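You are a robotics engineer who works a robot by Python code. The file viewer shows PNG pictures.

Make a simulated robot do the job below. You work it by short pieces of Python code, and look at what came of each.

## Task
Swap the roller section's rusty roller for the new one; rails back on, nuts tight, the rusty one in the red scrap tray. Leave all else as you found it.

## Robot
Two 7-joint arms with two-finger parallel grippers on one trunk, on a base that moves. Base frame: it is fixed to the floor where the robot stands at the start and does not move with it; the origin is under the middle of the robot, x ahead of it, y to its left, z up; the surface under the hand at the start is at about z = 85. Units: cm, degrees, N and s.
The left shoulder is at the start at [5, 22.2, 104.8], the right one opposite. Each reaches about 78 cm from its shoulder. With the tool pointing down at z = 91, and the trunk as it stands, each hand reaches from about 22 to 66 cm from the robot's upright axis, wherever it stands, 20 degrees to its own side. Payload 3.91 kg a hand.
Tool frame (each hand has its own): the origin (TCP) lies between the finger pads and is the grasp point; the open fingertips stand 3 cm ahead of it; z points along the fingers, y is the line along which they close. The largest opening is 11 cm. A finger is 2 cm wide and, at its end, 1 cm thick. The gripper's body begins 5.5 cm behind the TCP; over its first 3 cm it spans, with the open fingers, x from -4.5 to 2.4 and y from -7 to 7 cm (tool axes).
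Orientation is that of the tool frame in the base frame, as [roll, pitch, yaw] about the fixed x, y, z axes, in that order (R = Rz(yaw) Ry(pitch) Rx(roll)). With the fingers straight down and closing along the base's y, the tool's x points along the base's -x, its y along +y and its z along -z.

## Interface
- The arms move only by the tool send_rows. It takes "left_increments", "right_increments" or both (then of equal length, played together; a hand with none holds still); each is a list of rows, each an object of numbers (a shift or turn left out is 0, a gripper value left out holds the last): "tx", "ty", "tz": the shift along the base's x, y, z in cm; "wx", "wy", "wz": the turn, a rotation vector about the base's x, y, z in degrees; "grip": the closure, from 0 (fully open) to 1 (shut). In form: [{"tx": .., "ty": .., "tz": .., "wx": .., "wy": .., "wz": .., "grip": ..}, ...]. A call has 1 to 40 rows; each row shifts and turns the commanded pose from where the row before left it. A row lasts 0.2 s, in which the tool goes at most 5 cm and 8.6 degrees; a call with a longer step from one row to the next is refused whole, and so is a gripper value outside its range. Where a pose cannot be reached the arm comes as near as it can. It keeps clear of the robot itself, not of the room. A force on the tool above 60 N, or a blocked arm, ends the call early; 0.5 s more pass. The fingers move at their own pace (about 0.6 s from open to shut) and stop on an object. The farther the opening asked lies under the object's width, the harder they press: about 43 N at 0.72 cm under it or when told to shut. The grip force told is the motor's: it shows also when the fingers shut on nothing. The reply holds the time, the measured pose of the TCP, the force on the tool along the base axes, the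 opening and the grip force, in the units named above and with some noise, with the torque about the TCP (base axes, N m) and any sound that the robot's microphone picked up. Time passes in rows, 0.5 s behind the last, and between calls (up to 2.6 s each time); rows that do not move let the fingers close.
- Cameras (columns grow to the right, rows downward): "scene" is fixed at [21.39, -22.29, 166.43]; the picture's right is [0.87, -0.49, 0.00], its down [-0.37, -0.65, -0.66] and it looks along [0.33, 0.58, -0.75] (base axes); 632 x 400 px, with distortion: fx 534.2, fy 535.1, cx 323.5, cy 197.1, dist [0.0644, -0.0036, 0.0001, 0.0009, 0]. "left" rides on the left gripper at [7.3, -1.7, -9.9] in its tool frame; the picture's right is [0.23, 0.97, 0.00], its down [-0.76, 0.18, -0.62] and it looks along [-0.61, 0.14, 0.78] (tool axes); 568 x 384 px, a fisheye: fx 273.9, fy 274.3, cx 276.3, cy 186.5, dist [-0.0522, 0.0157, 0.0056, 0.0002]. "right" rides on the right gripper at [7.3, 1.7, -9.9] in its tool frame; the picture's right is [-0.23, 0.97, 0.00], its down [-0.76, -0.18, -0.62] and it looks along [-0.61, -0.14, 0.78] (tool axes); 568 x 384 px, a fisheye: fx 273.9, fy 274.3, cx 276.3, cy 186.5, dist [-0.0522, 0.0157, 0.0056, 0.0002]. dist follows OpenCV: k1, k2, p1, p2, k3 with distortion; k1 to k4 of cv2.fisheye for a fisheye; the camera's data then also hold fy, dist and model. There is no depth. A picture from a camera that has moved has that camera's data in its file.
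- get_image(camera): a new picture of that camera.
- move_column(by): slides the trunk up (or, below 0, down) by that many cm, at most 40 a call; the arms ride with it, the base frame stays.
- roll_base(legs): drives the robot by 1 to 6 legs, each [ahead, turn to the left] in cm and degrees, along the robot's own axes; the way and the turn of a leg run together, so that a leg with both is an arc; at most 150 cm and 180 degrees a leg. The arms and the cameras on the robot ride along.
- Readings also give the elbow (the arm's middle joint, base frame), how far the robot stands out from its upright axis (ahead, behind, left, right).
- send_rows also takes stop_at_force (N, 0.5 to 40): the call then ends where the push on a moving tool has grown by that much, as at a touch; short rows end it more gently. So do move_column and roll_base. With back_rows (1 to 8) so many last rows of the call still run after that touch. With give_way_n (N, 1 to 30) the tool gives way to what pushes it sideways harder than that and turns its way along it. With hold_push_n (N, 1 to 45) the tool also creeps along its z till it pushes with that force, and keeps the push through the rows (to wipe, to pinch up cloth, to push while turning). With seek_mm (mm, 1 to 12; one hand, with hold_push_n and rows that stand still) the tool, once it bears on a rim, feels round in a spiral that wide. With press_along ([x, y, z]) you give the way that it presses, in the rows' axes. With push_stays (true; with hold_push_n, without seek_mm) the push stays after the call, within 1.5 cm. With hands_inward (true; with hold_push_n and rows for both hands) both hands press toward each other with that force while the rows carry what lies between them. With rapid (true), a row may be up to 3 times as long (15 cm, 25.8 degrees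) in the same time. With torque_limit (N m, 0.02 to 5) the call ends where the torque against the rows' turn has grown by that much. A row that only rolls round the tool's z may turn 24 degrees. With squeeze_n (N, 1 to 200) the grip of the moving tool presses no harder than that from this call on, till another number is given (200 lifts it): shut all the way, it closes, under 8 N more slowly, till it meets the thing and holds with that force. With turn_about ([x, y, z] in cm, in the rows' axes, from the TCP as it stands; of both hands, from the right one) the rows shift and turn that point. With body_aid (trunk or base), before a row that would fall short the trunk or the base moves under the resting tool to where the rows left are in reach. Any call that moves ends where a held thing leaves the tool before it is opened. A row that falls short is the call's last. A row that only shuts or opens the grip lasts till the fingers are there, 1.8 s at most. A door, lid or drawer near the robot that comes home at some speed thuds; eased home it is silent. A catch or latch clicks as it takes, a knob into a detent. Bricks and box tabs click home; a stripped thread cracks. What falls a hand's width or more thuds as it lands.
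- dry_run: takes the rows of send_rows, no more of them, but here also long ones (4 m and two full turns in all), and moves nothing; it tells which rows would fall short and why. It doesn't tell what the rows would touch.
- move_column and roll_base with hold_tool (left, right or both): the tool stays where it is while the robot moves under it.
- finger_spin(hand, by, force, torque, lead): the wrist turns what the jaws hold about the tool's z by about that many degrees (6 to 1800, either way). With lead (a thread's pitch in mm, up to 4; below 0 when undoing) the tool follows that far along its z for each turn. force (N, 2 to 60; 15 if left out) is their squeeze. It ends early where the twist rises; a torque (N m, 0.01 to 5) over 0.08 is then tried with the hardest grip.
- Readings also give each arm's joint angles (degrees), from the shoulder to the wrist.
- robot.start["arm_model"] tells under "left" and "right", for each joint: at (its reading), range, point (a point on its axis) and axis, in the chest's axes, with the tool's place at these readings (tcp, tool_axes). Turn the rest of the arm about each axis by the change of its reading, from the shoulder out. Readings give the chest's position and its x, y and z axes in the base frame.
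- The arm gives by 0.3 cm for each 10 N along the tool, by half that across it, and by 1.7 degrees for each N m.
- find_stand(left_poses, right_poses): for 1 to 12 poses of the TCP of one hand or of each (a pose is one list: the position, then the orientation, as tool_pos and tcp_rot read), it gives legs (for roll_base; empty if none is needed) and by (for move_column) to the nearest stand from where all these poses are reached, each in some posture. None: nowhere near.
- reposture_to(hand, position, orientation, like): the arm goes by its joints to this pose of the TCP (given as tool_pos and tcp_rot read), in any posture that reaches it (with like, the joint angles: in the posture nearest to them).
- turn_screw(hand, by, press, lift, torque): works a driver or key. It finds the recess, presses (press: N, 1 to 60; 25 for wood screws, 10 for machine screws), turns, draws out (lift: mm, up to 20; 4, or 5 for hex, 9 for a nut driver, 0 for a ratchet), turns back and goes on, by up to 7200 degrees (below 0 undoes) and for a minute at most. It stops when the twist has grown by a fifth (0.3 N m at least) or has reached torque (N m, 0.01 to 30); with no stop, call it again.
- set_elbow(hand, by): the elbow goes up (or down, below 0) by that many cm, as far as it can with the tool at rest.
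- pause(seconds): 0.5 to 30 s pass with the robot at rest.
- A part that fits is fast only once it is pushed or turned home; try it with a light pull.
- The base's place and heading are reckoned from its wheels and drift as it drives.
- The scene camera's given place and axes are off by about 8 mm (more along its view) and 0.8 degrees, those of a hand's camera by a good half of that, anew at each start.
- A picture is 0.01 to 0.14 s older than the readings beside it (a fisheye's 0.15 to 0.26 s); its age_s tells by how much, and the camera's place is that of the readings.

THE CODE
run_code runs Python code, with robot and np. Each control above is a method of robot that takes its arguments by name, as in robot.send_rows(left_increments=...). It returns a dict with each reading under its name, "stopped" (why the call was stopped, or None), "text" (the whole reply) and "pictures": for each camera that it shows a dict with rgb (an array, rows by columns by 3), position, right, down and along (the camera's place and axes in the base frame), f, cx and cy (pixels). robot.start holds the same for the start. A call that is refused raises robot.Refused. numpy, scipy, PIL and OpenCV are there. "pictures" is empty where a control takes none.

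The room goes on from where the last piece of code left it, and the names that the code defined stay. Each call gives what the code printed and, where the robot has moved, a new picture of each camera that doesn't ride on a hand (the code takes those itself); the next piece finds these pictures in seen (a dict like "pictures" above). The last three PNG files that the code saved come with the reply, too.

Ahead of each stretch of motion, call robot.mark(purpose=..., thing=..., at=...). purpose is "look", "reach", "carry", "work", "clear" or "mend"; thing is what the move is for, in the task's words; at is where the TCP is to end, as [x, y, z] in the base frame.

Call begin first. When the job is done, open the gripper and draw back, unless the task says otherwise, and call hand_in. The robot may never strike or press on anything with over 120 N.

Request:
begin()

```text
The code runs in /workdir/runs/start0.
time_s: 0.0
left_tool_pos: [30.65, 41.21, 112.64]
left_tcp_rot: [-179.9, 0.0, -179.9]
left_ft_force: [0.2, 0.0, -0.7]
left_ft_torque: [0.01, -0.01, 0.0]
left_grip_width: 11.03
left_grip_force: 0.0
left_joint angles: [10.3, 124.9, 13.0, 97.3, 128.9, -106.4, 14.0]
left_elbow: [3.73, 46.27, 122.16]
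right_tool_pos: [42.87, 1.67, 110.42]
right_tcp_rot: [-180.0, 0.0, -180.0]
right_ft_force: [0.4, 0.9, 0.6]
right_ft_torque: [-0.01, -0.02, -0.02]
right_grip_width: 11.01
right_grip_force: 0.1
right_joint angles: [112.5, 3.2, -72.5, 66.6, -75.2, 115.2, -109.8]
right_elbow: [32.2, -22.12, 116.44]
trunk travel left (down, up): [-29.0, 19.2]
robot x, y, heading: [-0.03, -0.34, 0.3]
stands out: [47.4, 29.3, 53.2, 29.3]
chest position: [-0.02, -0.02, 104.78]
chest axes: [[1.0, 0.0, 0.0], [0.0, 1.0, 0.0], [0.0, 0.0, 1.0]]
at 0 s; pictures: scene
```

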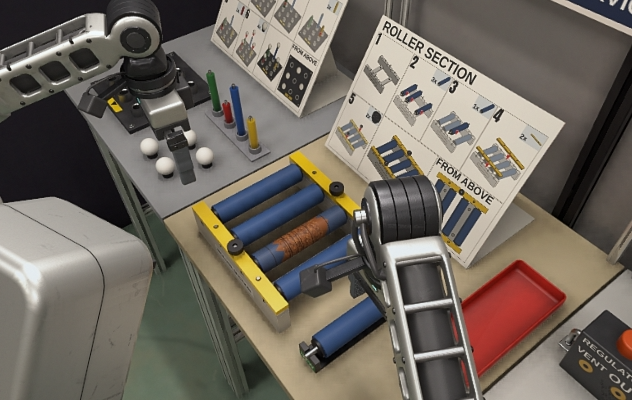

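```python
from PIL import Image
import cv2
print(robot.start.keys())
print(robot.start['arm_model'])
def save(p,name,scale=2,crop=None):
    im=Image.fromarray(p['rgb'])
    if crop: im=im.crop(crop)
    im=im.resize((int(im.width*scale),int(im.height*scale)),Image.LANCZOS); im.save(name)
P={}
for c in ['scene','left','right']:
    r=robot.get_image(camera=c)
    P[c]=r['pictures'][c]
    print({k:v for k,v in P[c].items() if k!='rgb'})
    save(P[c],c+'.png',2.5)
```

```text
dict_keys(['stopped', 'text', 'time_s', 'left_tool_pos', 'left_tcp_rot', 'left_ft_force', 'left_ft_torque', 'left_grip_width', 'left_grip_force', 'left_joint angles', 'left_elbow', 'right_tool_pos', 'right_tcp_rot', 'right_ft_force', 'right_ft_torque', 'right_grip_width', 'right_grip_force', 'right_joint angles', 'right_elbow', 'trunk travel left (down, up)', 'robot x, y, heading', 'stands out', 'chest position', 'chest axes', 'pictures', 'arm_model'])
{'left': {'at': [10.28, 124.87, 13.03, 97.25, 128.93, -106.35, 14.01], 'range': [[-66.0, 170.0], [-23.0, 147.0], [-147.0, 147.0], [2.0, 144.0], [-164.0, 164.0], [-115.0, 115.0], [-172.0, 172.0]], 'point': [[5.0, 15.78, 0.0], [5.0, 22.22, 0.0], [4.09, 29.55, 5.02], [3.82, 46.38, 17.45], [12.43, 45.84, 21.26], [30.66, 41.31, 26.78], [30.67, 41.31, 21.28]], 'axis': [[0.0, -1.0, 0.0], [0.984, 0.0, 0.1784], [0.102, -0.8204, -0.5626], [0.3644, 0.5571, -0.7463], [-0.9311, 0.2314, -0.2819], [-0.2411, -0.9705, -0.0002], [-0.0004, -0.0001, 1.0]], 'slides': [False, False, False, False, False, False, False], 'tcp': [30.67, 41.31, 7.78], 'tool_axes': [[-1.0, -0.0009, -0.0004], [-0.0009, 1.0, 0.0001], [0.0004, 0.0001, -1.0]]}, 'right': {'at': [112.45, 3.24, -72.52, 66.57, -75.16, 115.16, -109.84], 'range': [[-66.0, 170.0], [-23.0, 147.0], [-147.0, 147.0], [2.0, 144.0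], [-164.0, 164.0], [-115.0, 115.0], [-172.0, 172.0]], 'point': [[5.0, -15.78, 0.0], [5.0, -22.22, 0.0], [13.24, -22.73, 3.4], [32.33, -22.0, 11.94], [36.91, -15.01, 16.32], [42.93, 1.66, 24.65], [42.92, 1.66, 19.15]], 'axis': [[0.0, -1.0, 0.0], [0.3819, 0.0, -0.9242], [0.9227, -0.0564, 0.3813], [-0.38, -0.2998, 0.8751], [0.3073, 0.8514, 0.4251], [-0.9407, 0.3393, 0.0005], [-0.0005, 0.0001, -1.0]], 'slides': [False, False, False, False, False, False, False], 'tcp': [42.92, 1.66, 5.65], 'tool_axes': [[-1.0, 0.0, 0.0005], [0.0, 1.0, 0.0001], [-0.0005, 0.0001, -1.0]]}}
{'position': array([ 21.39, -22.29, 166.43]), 'right': array([ 0.87  , -0.4931,  0.    ]), 'down': array([-0.3692, -0.6512, -0.663 ]), 'along': array([ 0.327 ,  0.5768, -0.7486]), 'f': 534.2, 'cx': 323.5, 'cy': 197.1, 'fy': 535.1, 'dist': array([ 0.0644, -0.0036,  0.0001,  0.0009,  0.    ]), 'model': 'radial', 'age_s': 0.042}
{'position': array([ 23.27,  39.57, 122.4 ]), 'right': array([-2.280e-01,  9.736e-01,  2.000e-04]), 'down': array([0.7612, 0.1782, 0.6236]), 'along': array([ 0.6072,  0.1423, -0.7817]), 'f': 273.9, 'cx': 276.3, 'cy': 186.5, 'fy': 274.3, 'dist': array([-0.0522,  0.0157,  0.0056,  0.0002]), 'model': 'fisheye', 'age_s': 0.23}
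{'position': array([ 35.6 ,   3.41, 120.28]), 'right': array([2.266e-01, 9.740e-01, 1.000e-04]), 'down': array([ 0.7625, -0.1775,  0.6222]), 'along': array([ 0.606 , -0.1409, -0.7829]), 'f': 273.9, 'cx': 276.3, 'cy': 186.5, 'fy': 274.3, 'dist': array([-0.0522,  0.0157,  0.0056,  0.0002]), 'model': 'fisheye', 'age_s': 0.162}
at 0 s; pictures: scene.png, left.png, right.png
```

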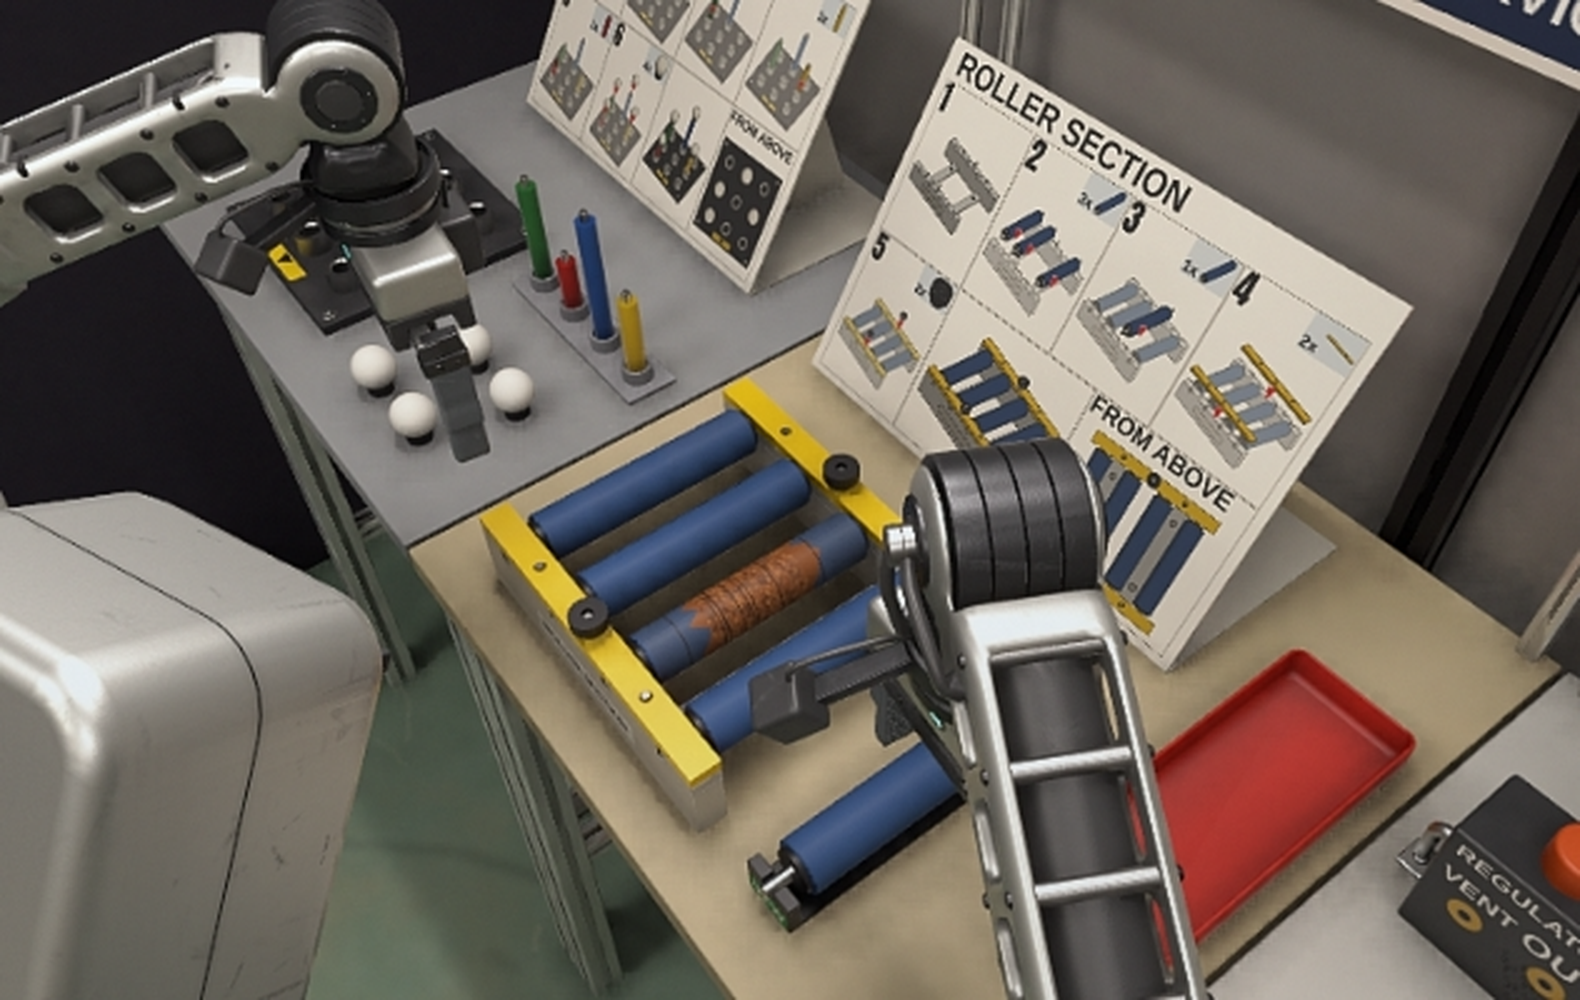

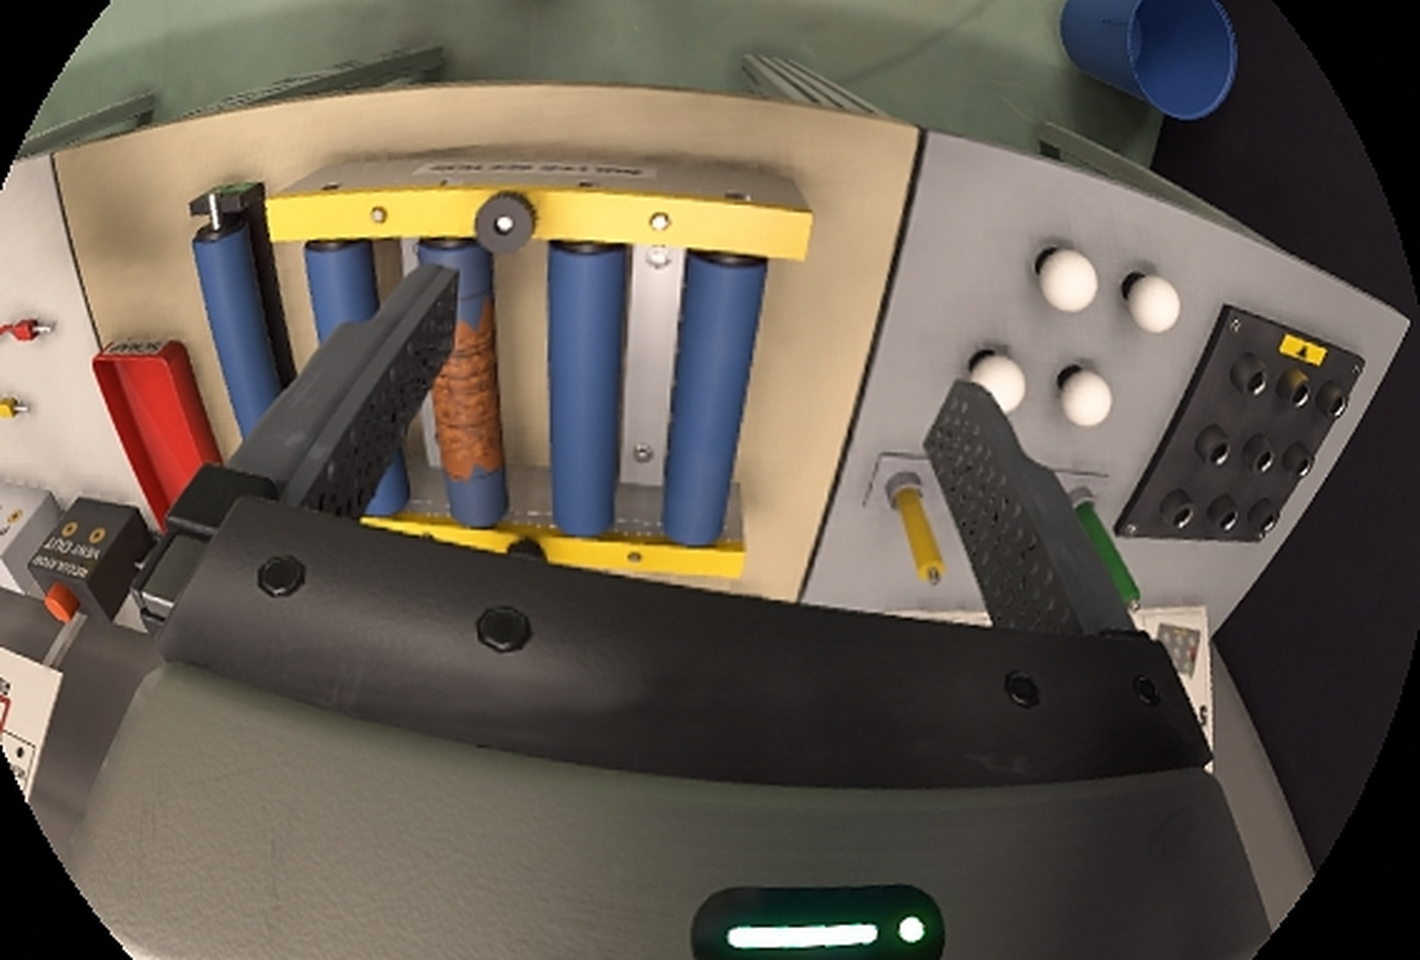

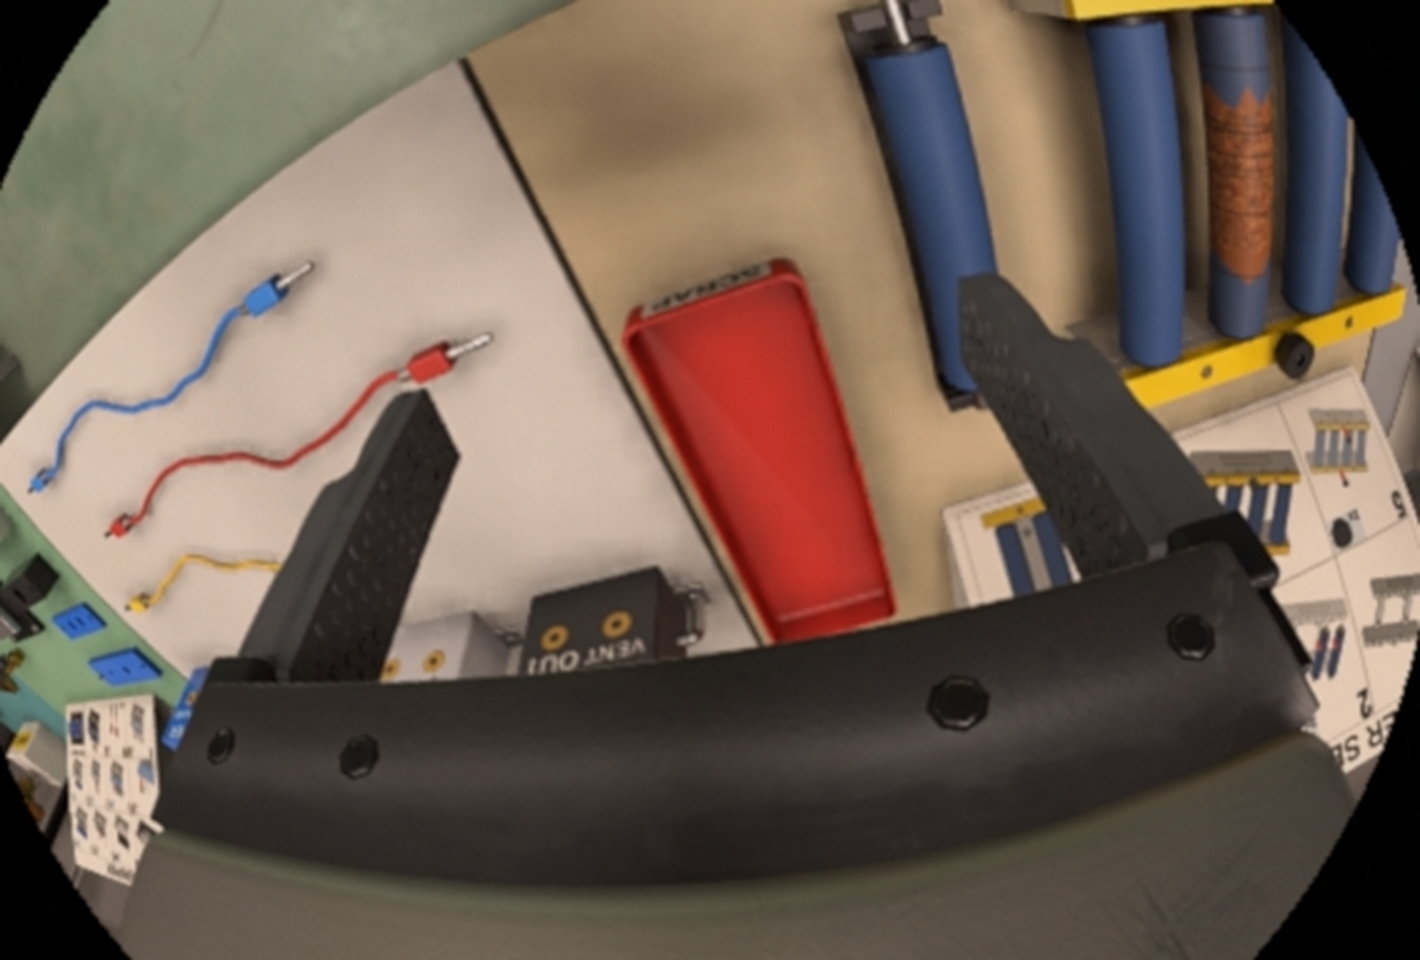

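```python
from scipy.spatial.transform import Rotation as Rot
def Kmat(p): return np.array([[p['f'],0,p['cx']],[0,p.get('fy',p['f']),p['cy']],[0,0,1.]])
def Rcam(p): return np.array([p['right'],p['down'],p['along']]).T
def ray(p,u,v):
    pt=np.array([[[u,v]]],float)
    if p['model']=='fisheye': n=cv2.fisheye.undistortPoints(pt,Kmat(p),np.array(p['dist']).reshape(4,1))[0,0]
    else: n=cv2.undistortPoints(pt,Kmat(p),np.array(p['dist']))[0,0]
    d=Rcam(p)@np.array([n[0],n[1],1.]); return d/np.linalg.norm(d)
def proj(p,X):
    X=np.atleast_2d(np.array(X,float)); c=(X-p['position'])@Rcam(p)
    if p['model']=='fisheye':
        r=np.hypot(c[:,0],c[:,1]); th=np.arctan2(r,c[:,2]); k=p['dist']
        td=th*(1+k[0]*th**2+k[1]*th**4+k[2]*th**6+k[3]*th**8)
        return np.c_[p['f']*td*c[:,0]/r+p['cx'],p['fy']*td*c[:,1]/r+p['cy']]
    return cv2.projectPoints(c,np.zeros(3),np.zeros(3),Kmat(p),np.array(p['dist']))[0][:,0]
def onz(p,u,v,z):
    d=ray(p,u,v); return p['position']+d*(z-p['position'][2])/d[2]
def tri(obs):
    A=np.zeros((3,3));b=np.zeros(3)
    for p,u,v in obs:
        d=ray(p,u,v);M=np.eye(3)-np.outer(d,d);A+=M;b+=M@p['position']
    X=np.linalg.solve(A,b)
    return X,[np.round(proj(p,X)[0]-[u,v],1) for p,u,v in obs]
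def grab(c,n=6):
    ims=[]
    for i in range(n):
        p=robot.get_image(camera=c)['pictures'][c]; ims.append(p['rgb'].astype(float))
    p=dict(p); p['rgb']=np.clip(np.mean(ims,0)+.5,0,255).astype(np.uint8); return p
from PIL import ImageDraw
def zoom(p,name,box,s=None,pts=None,grid=10):
    x0,y0,x1,y1=box
    if s is None: s=int(min(1400/(x1-x0),1000/(y1-y0)))
    im=Image.fromarray(p['rgb']).crop(box).resize(((x1-x0)*s,(y1-y0)*s),Image.BICUBIC)
    d=ImageDraw.Draw(im)
    if grid:
      for u in range((x0//grid+1)*grid,x1,grid):
        X=(u-x0+.5)*s; d.line([X,0,X,8],fill=(0,255,0)); d.text((X-8,9),str(u),fill=(0,255,0))
      for v in range((y0//grid+1)*grid,y1,grid):
        Y=(v-y0+.5)*s; d.line([0,Y,8,Y],fill=(0,255,0)); d.text((10,Y-5),str(v),fill=(0,255,0))
    if pts is not None:
        for u,v in pts:
            X=(u-x0+.5)*s;Y=(v-y0+.5)*s; d.line([X-5,Y,X+5,Y],fill=(255,0,255)); d.line([X,Y-5,X,Y+5],fill=(255,0,255))
    im.save(name); return s
np.set_printoptions(precision=2,suppress=True)
P0={c:grab(c) for c in ['scene','left','right']}
print(zoom(P0['scene'],'a.png',(180,135,390,385)))
print(zoom(P0['scene'],'b.png',(320,10,570,275)))
print(zoom(P0['left'],'c.png',(60,50,340,250)))
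```

```text
4
3
5
at 0 s; pictures: a.png, b.png, c.png
```

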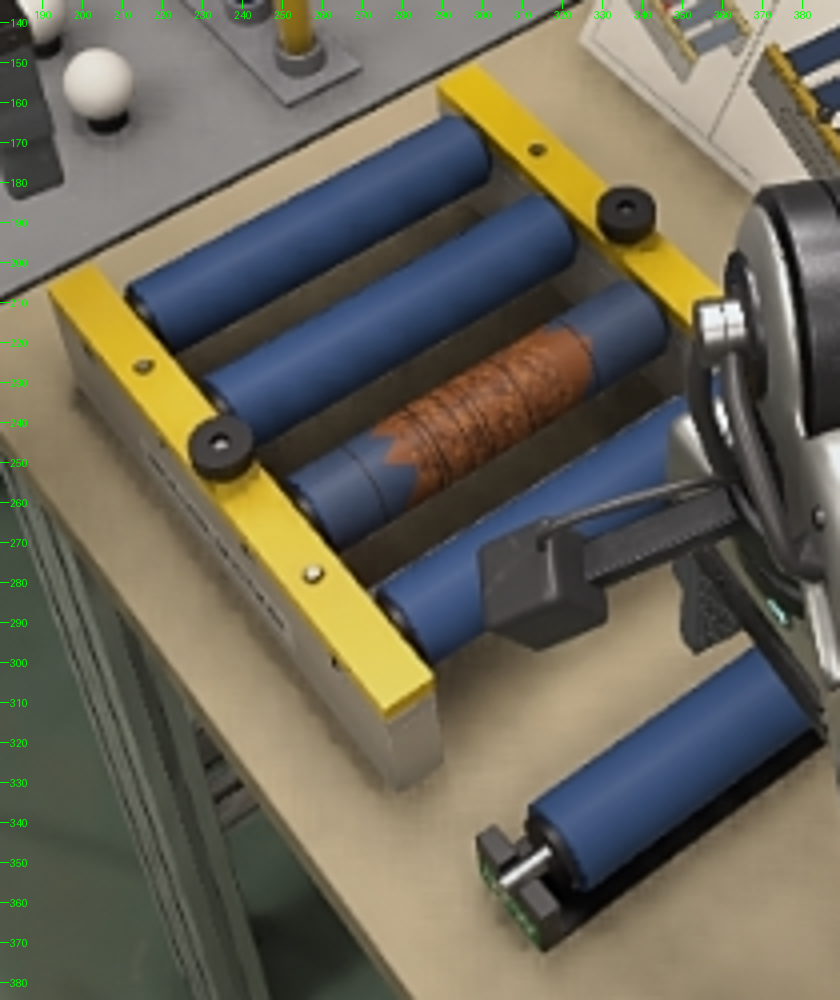

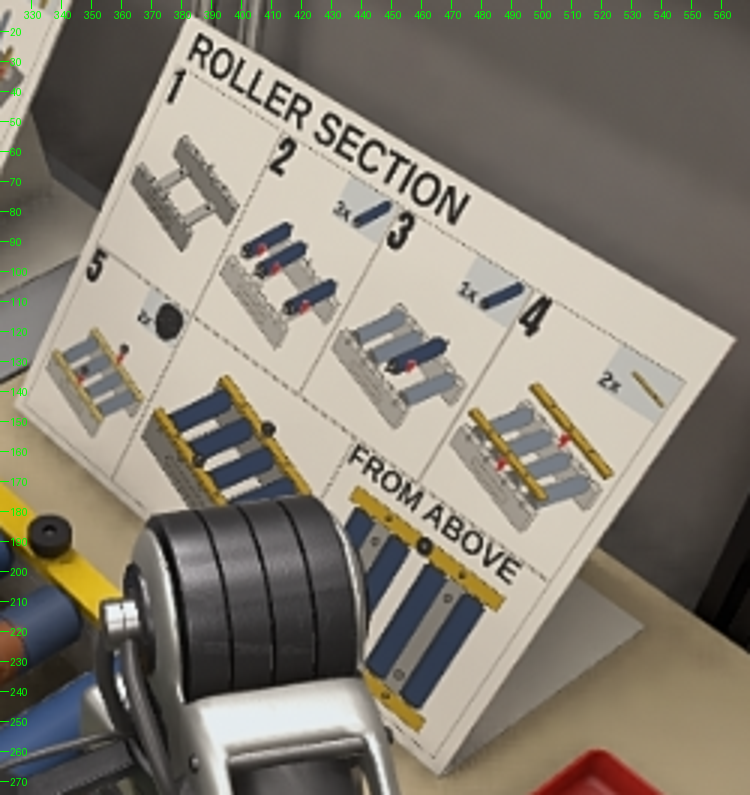

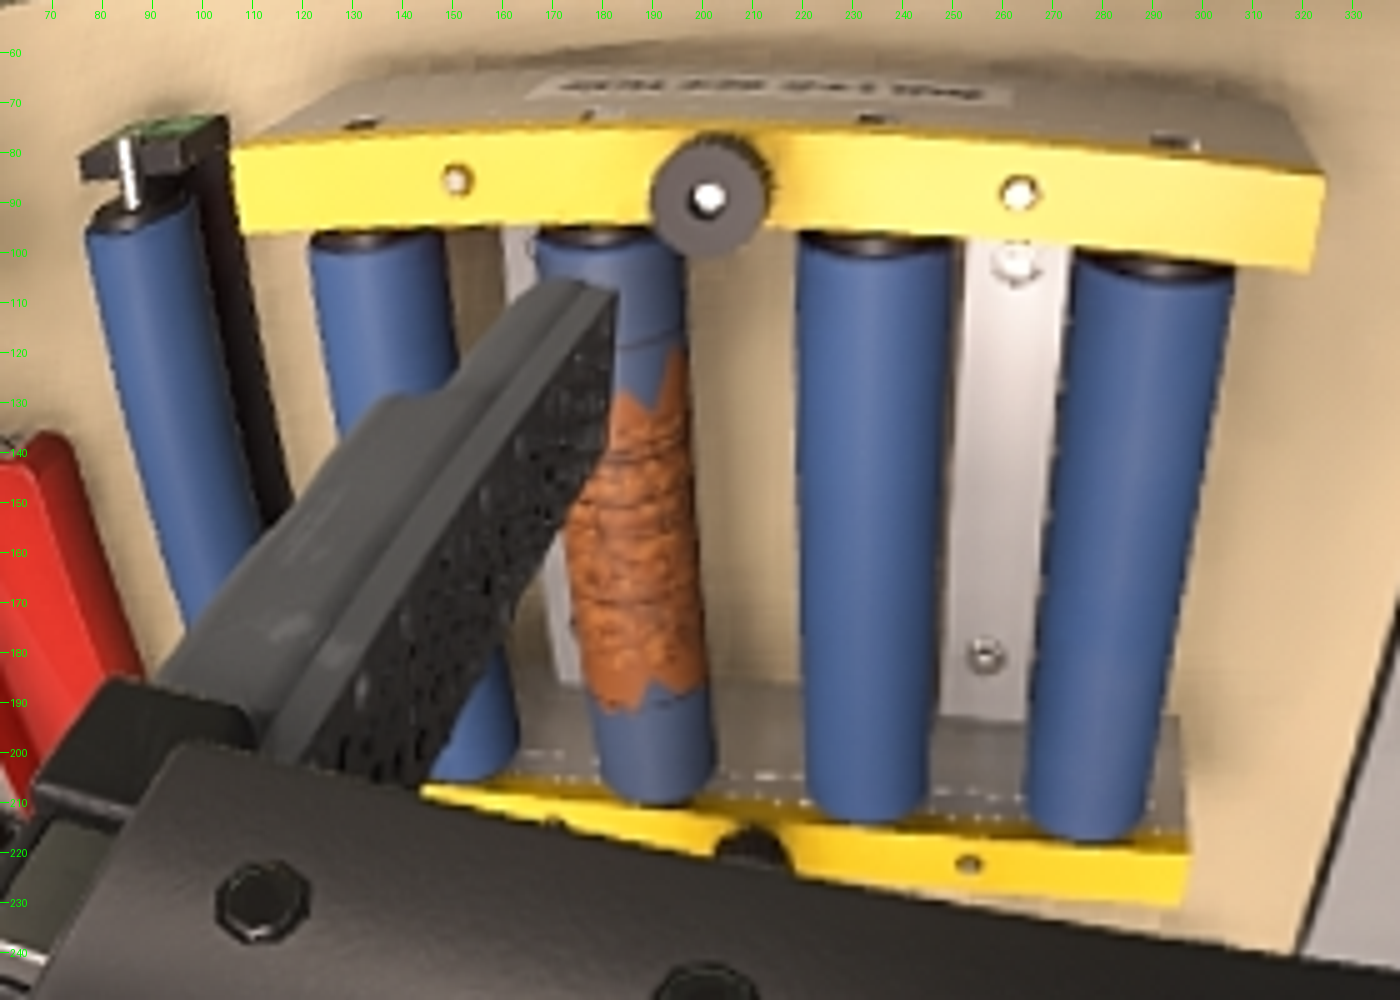

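```python
S,L,Rr=P0['scene'],P0['left'],P0['right']
def a(x,y): return (S,180+x/4-.5,135+y/4-.5)
def c(x,y): return (L,60+x/5-.5,50+y/5-.5)
def rr(x,y): return (Rr,x/2.5-.5,y/2.5-.5)
F={'nutN':[a(220,442),c(708,197)],
'pinNL':[a(144,367),c(1019,193)],
'pinNR':[a(313,573),c(456,181)],
'pinFL':[a(538,150),c(969,863),rr(1349,322)],
'nutF':[a(626,208),rr(1301,357)],
'N L near':[a(49,289),c(1326,175)],
'N L far':[a(92,264),c(1310,271)],
'N R near':[a(386,709),c(231,151)],
'N R far':[a(434,677),c(243,236)],
'F L near':[a(437,86),c(1192,850),rr(1404,296)],
'F L far':[a(475,65),c(1186,904),rr(1402,320)],
'axle':[a(503,884),c(124,142)],
}
for k,o in F.items(): print(k,*tri(o))
print(zoom(Rr,'a.png',(320,0,568,180)))
print(zoom(S,'b.png',(200,215,280,290)))
print(zoom(S,'c.png',(290,150,370,220)))
```

```text
nutN [34.94 33.11 91.78] [array([-1.1,  1. ]), array([-0.,  2.])]
pinNL [34.12 40.45 89.54] [array([-0.6,  0.6]), array([-0.1,  1.2])]
pinNR [35.85 25.88 90.54] [array([-1.2,  1.1]), array([-0.,  2.])]
pinFL [55.26 42.97 91.91] [array([-4.4, -3.6]), array([-1.7,  1.3]), array([-4.9,  0. ])]
nutF [54.11 32.47 97.25] [array([-4.2, -0. ]), array([-2.7,  4.3])]
N L near [32.11 48.06 88.37] [array([-0.9,  0.7]), array([-0.1,  1.6])]
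N L far [34.58 48.35 88.67] [array([-0.1,  0.2]), array([-0. ,  0.4])]
N R near [35.6  18.62 90.6 ] [array([-1.7,  1.5]), array([-0. ,  2.5])]
N R far [38.03 18.97 90.61] [array([-1.1,  1. ]), array([0. , 1.7])]
F L near [53.38 49.77 91.72] [array([-3.4, -4.6]), array([-2.6,  1.9]), array([-4.6, -2.3])]
F L far [55.52 50.13 91.95] [array([-4.4, -4.8]), array([-2.8,  1.1]), array([-4.9, -1. ])]
axle [36.97 11.57 86.71] [array([-1.8,  1.5]), array([0. , 2.2])]
5
13
14
at 0 s; pictures: a.png, b.png, c.png
```

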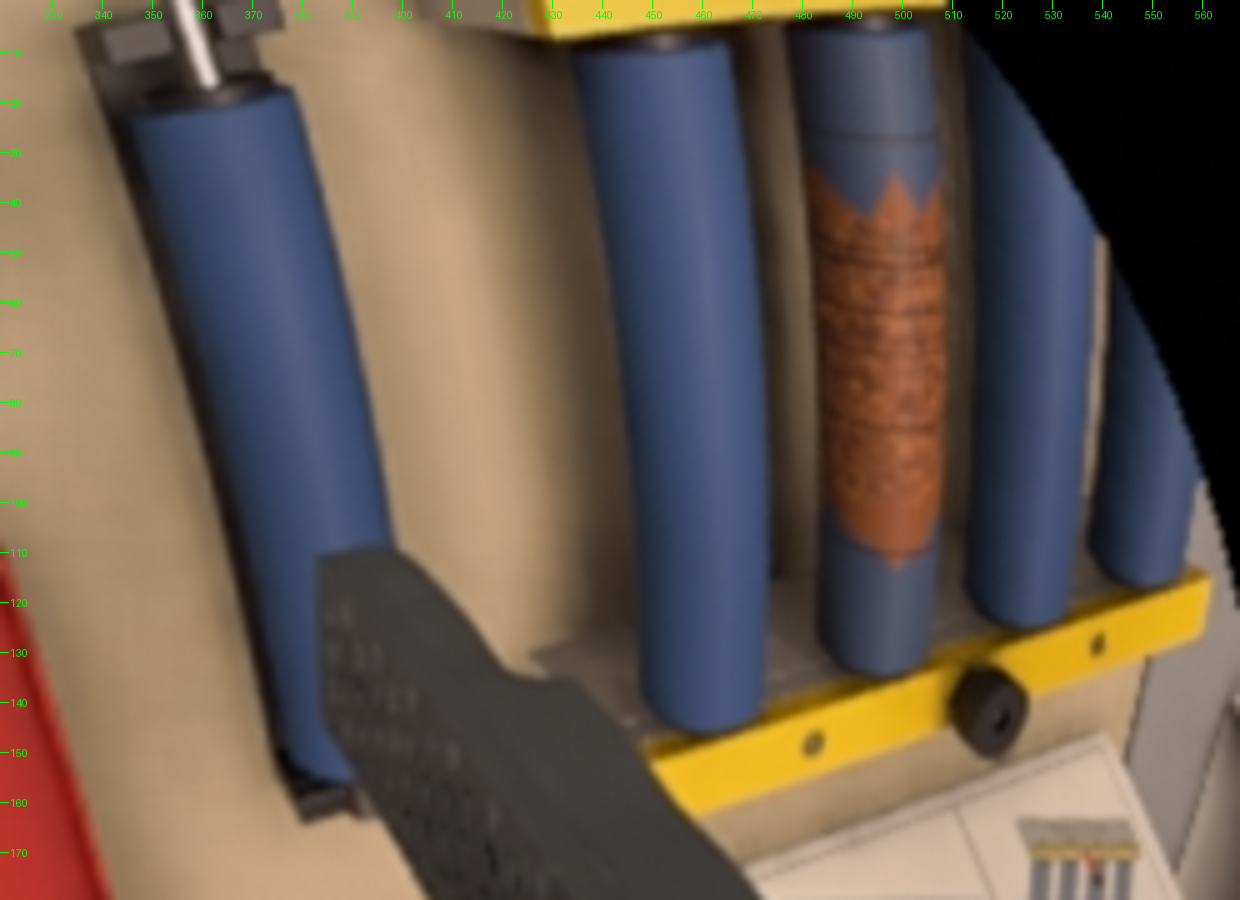

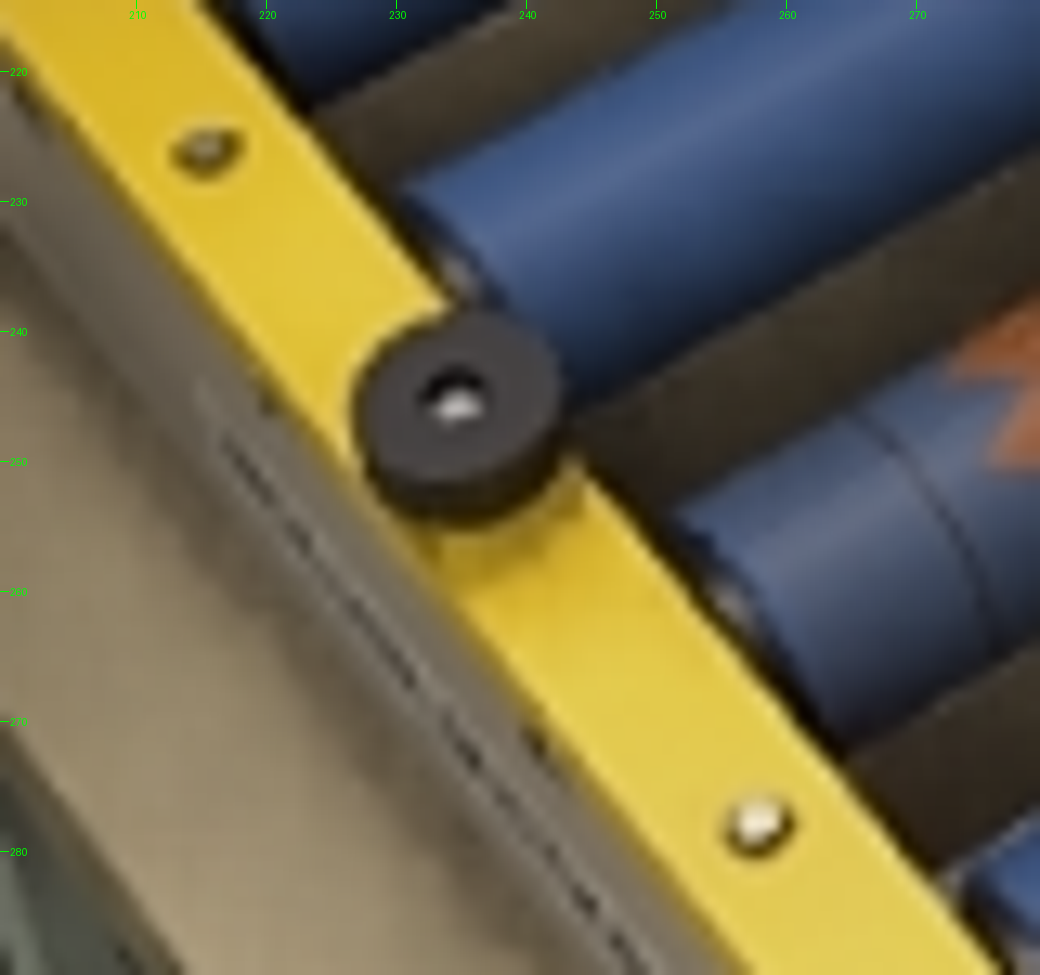

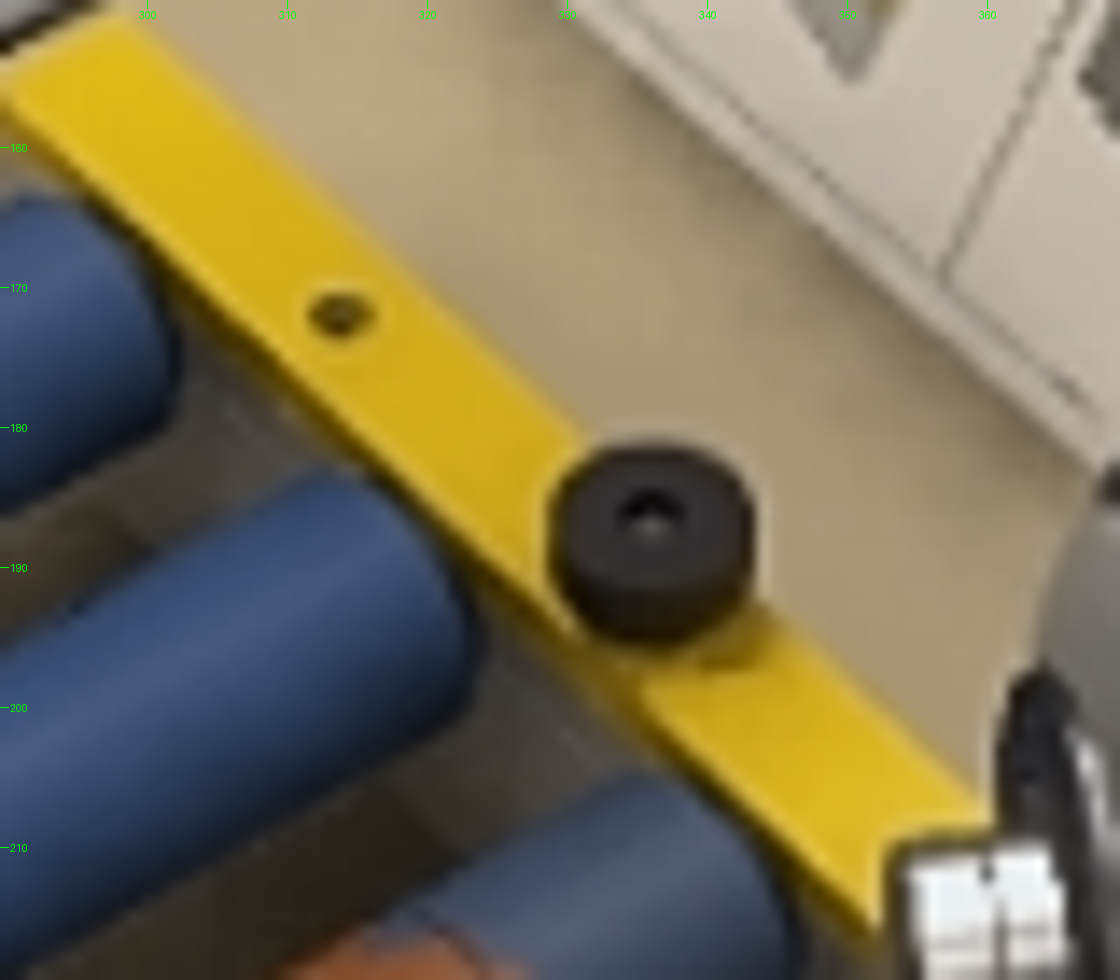

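```python
print(zoom(L,'a.png',(80,95,200,215)))
print(zoom(L,'b.png',(355,140,475,260)))
print(zoom(S,'c.png',(125,75,225,195)))
```

```text
8
8
8
at 0 s; pictures: a.png, b.png, c.png
```

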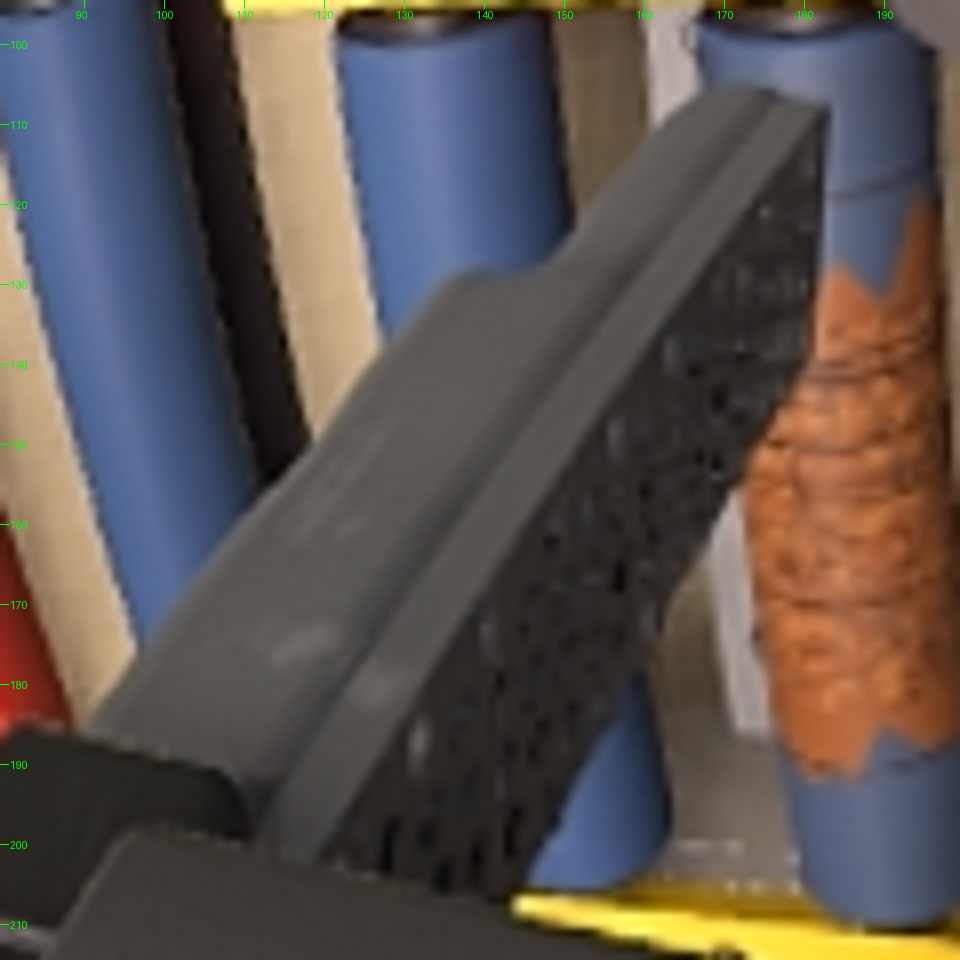

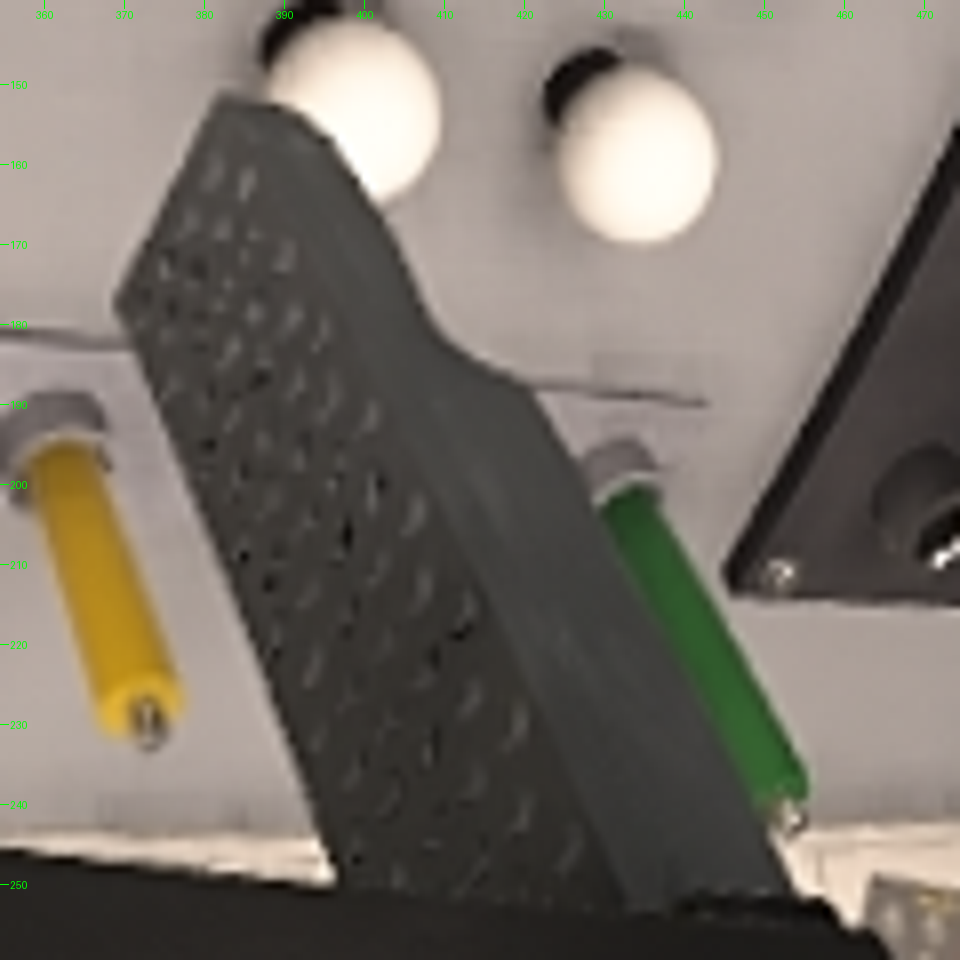

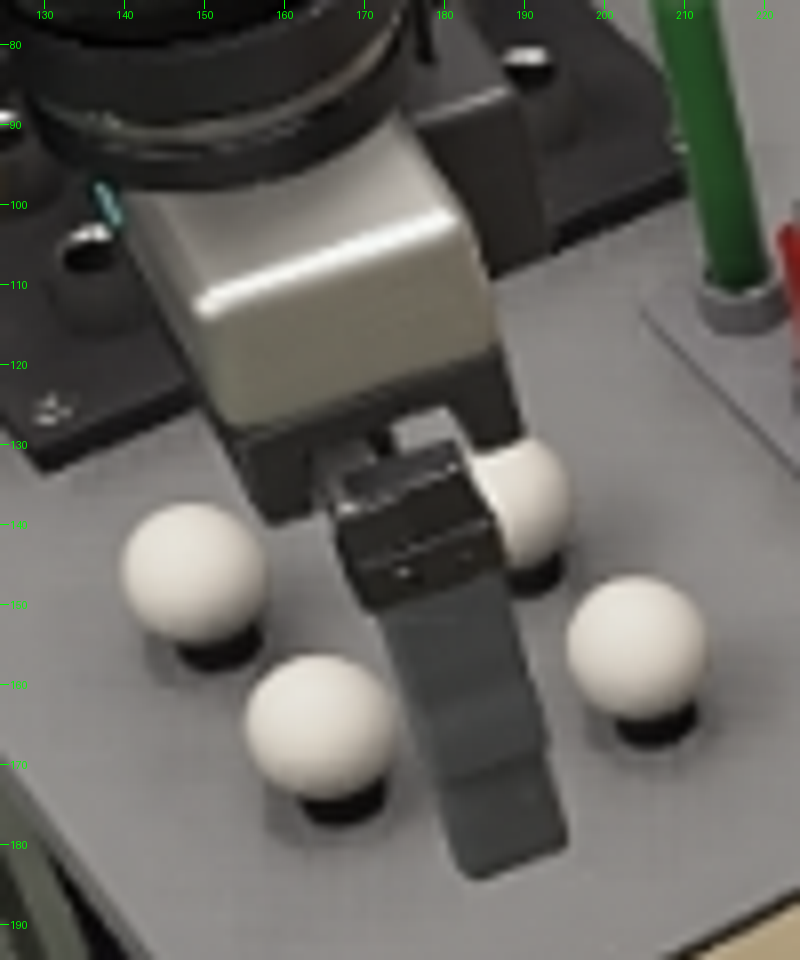

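```python
for i in range(4):
    r=robot.get_image(camera='left'); p=r['pictures']['left']
    print(p['position'],np.round(p['along'],4).tolist(),[ (k,r[k]) for k in r if k.startswith('left_t')])
print(r['text'])
def Rt(rot): return Rot.from_euler('xyz',rot,degrees=True).as_matrix()
st=robot.start
for h in ['left','right']:
    R=Rt(st[h+'_tcp_rot']);t=np.array(st[h+'_tool_pos'])
    print(R.T@(P0[h]['position']-t),'\n',np.round(R.T@Rcam(P0[h]),4).tolist())
    pts=np.array([[1,-5.5,3],[-1,-5.5,3],[1,5.5,3],[-1,5.5,3]])
    print(proj(P0[h],pts@R.T+t))
    print(proj(S,np.array([[1,-6.3,3],[-1,-6.3,3],[1,5.5,3],[-1,5.5,3]])@R.T+t))
print(zoom(Rr,'a.png',(100,140,220,260)))
print(zoom(Rr,'b.png',(370,100,490,220)))
print(zoom(S,'c.png',(320,250,400,330)))
```

```text
[ 23.27  39.57 122.4 ] [0.6072, 0.1423, -0.7817] []
[ 23.27  39.57 122.4 ] [0.6072, 0.1423, -0.7817] []
[ 23.27  39.57 122.4 ] [0.6072, 0.1423, -0.7817] []
[ 23.27  39.57 122.4 ] [0.6072, 0.1423, -0.7817] []
taken
[ 7.38 -1.64 -9.76] 
 [[0.2263, -0.7615, -0.6074], [0.974, 0.1758, 0.1426], [-0.0019, -0.6239, 0.7815]]
[[177.09 114.68]
 [175.68 146.5 ]
 [372.09 154.3 ]
 [359.05 181.24]]
[[179.43 178.87]
 [192.54 173.99]
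 [153.75 131.74]
 [166.07 127.63]]
[ 7.27  1.74 -9.86] 
 [[-0.2266, -0.7625, -0.606], [0.974, -0.1775, -0.1409], [-0.0001, -0.6222, 0.7829]]
[[178.44 152.82]
 [191.49 179.77]
 [372.65 112.67]
 [374.34 144.58]]
[[403.95 374.45]
 [418.29 366.11]
 [349.48 294.94]
 [362.83 288.22]]
8
8
12
at 0 s; pictures: a.png, b.png, c.png
```

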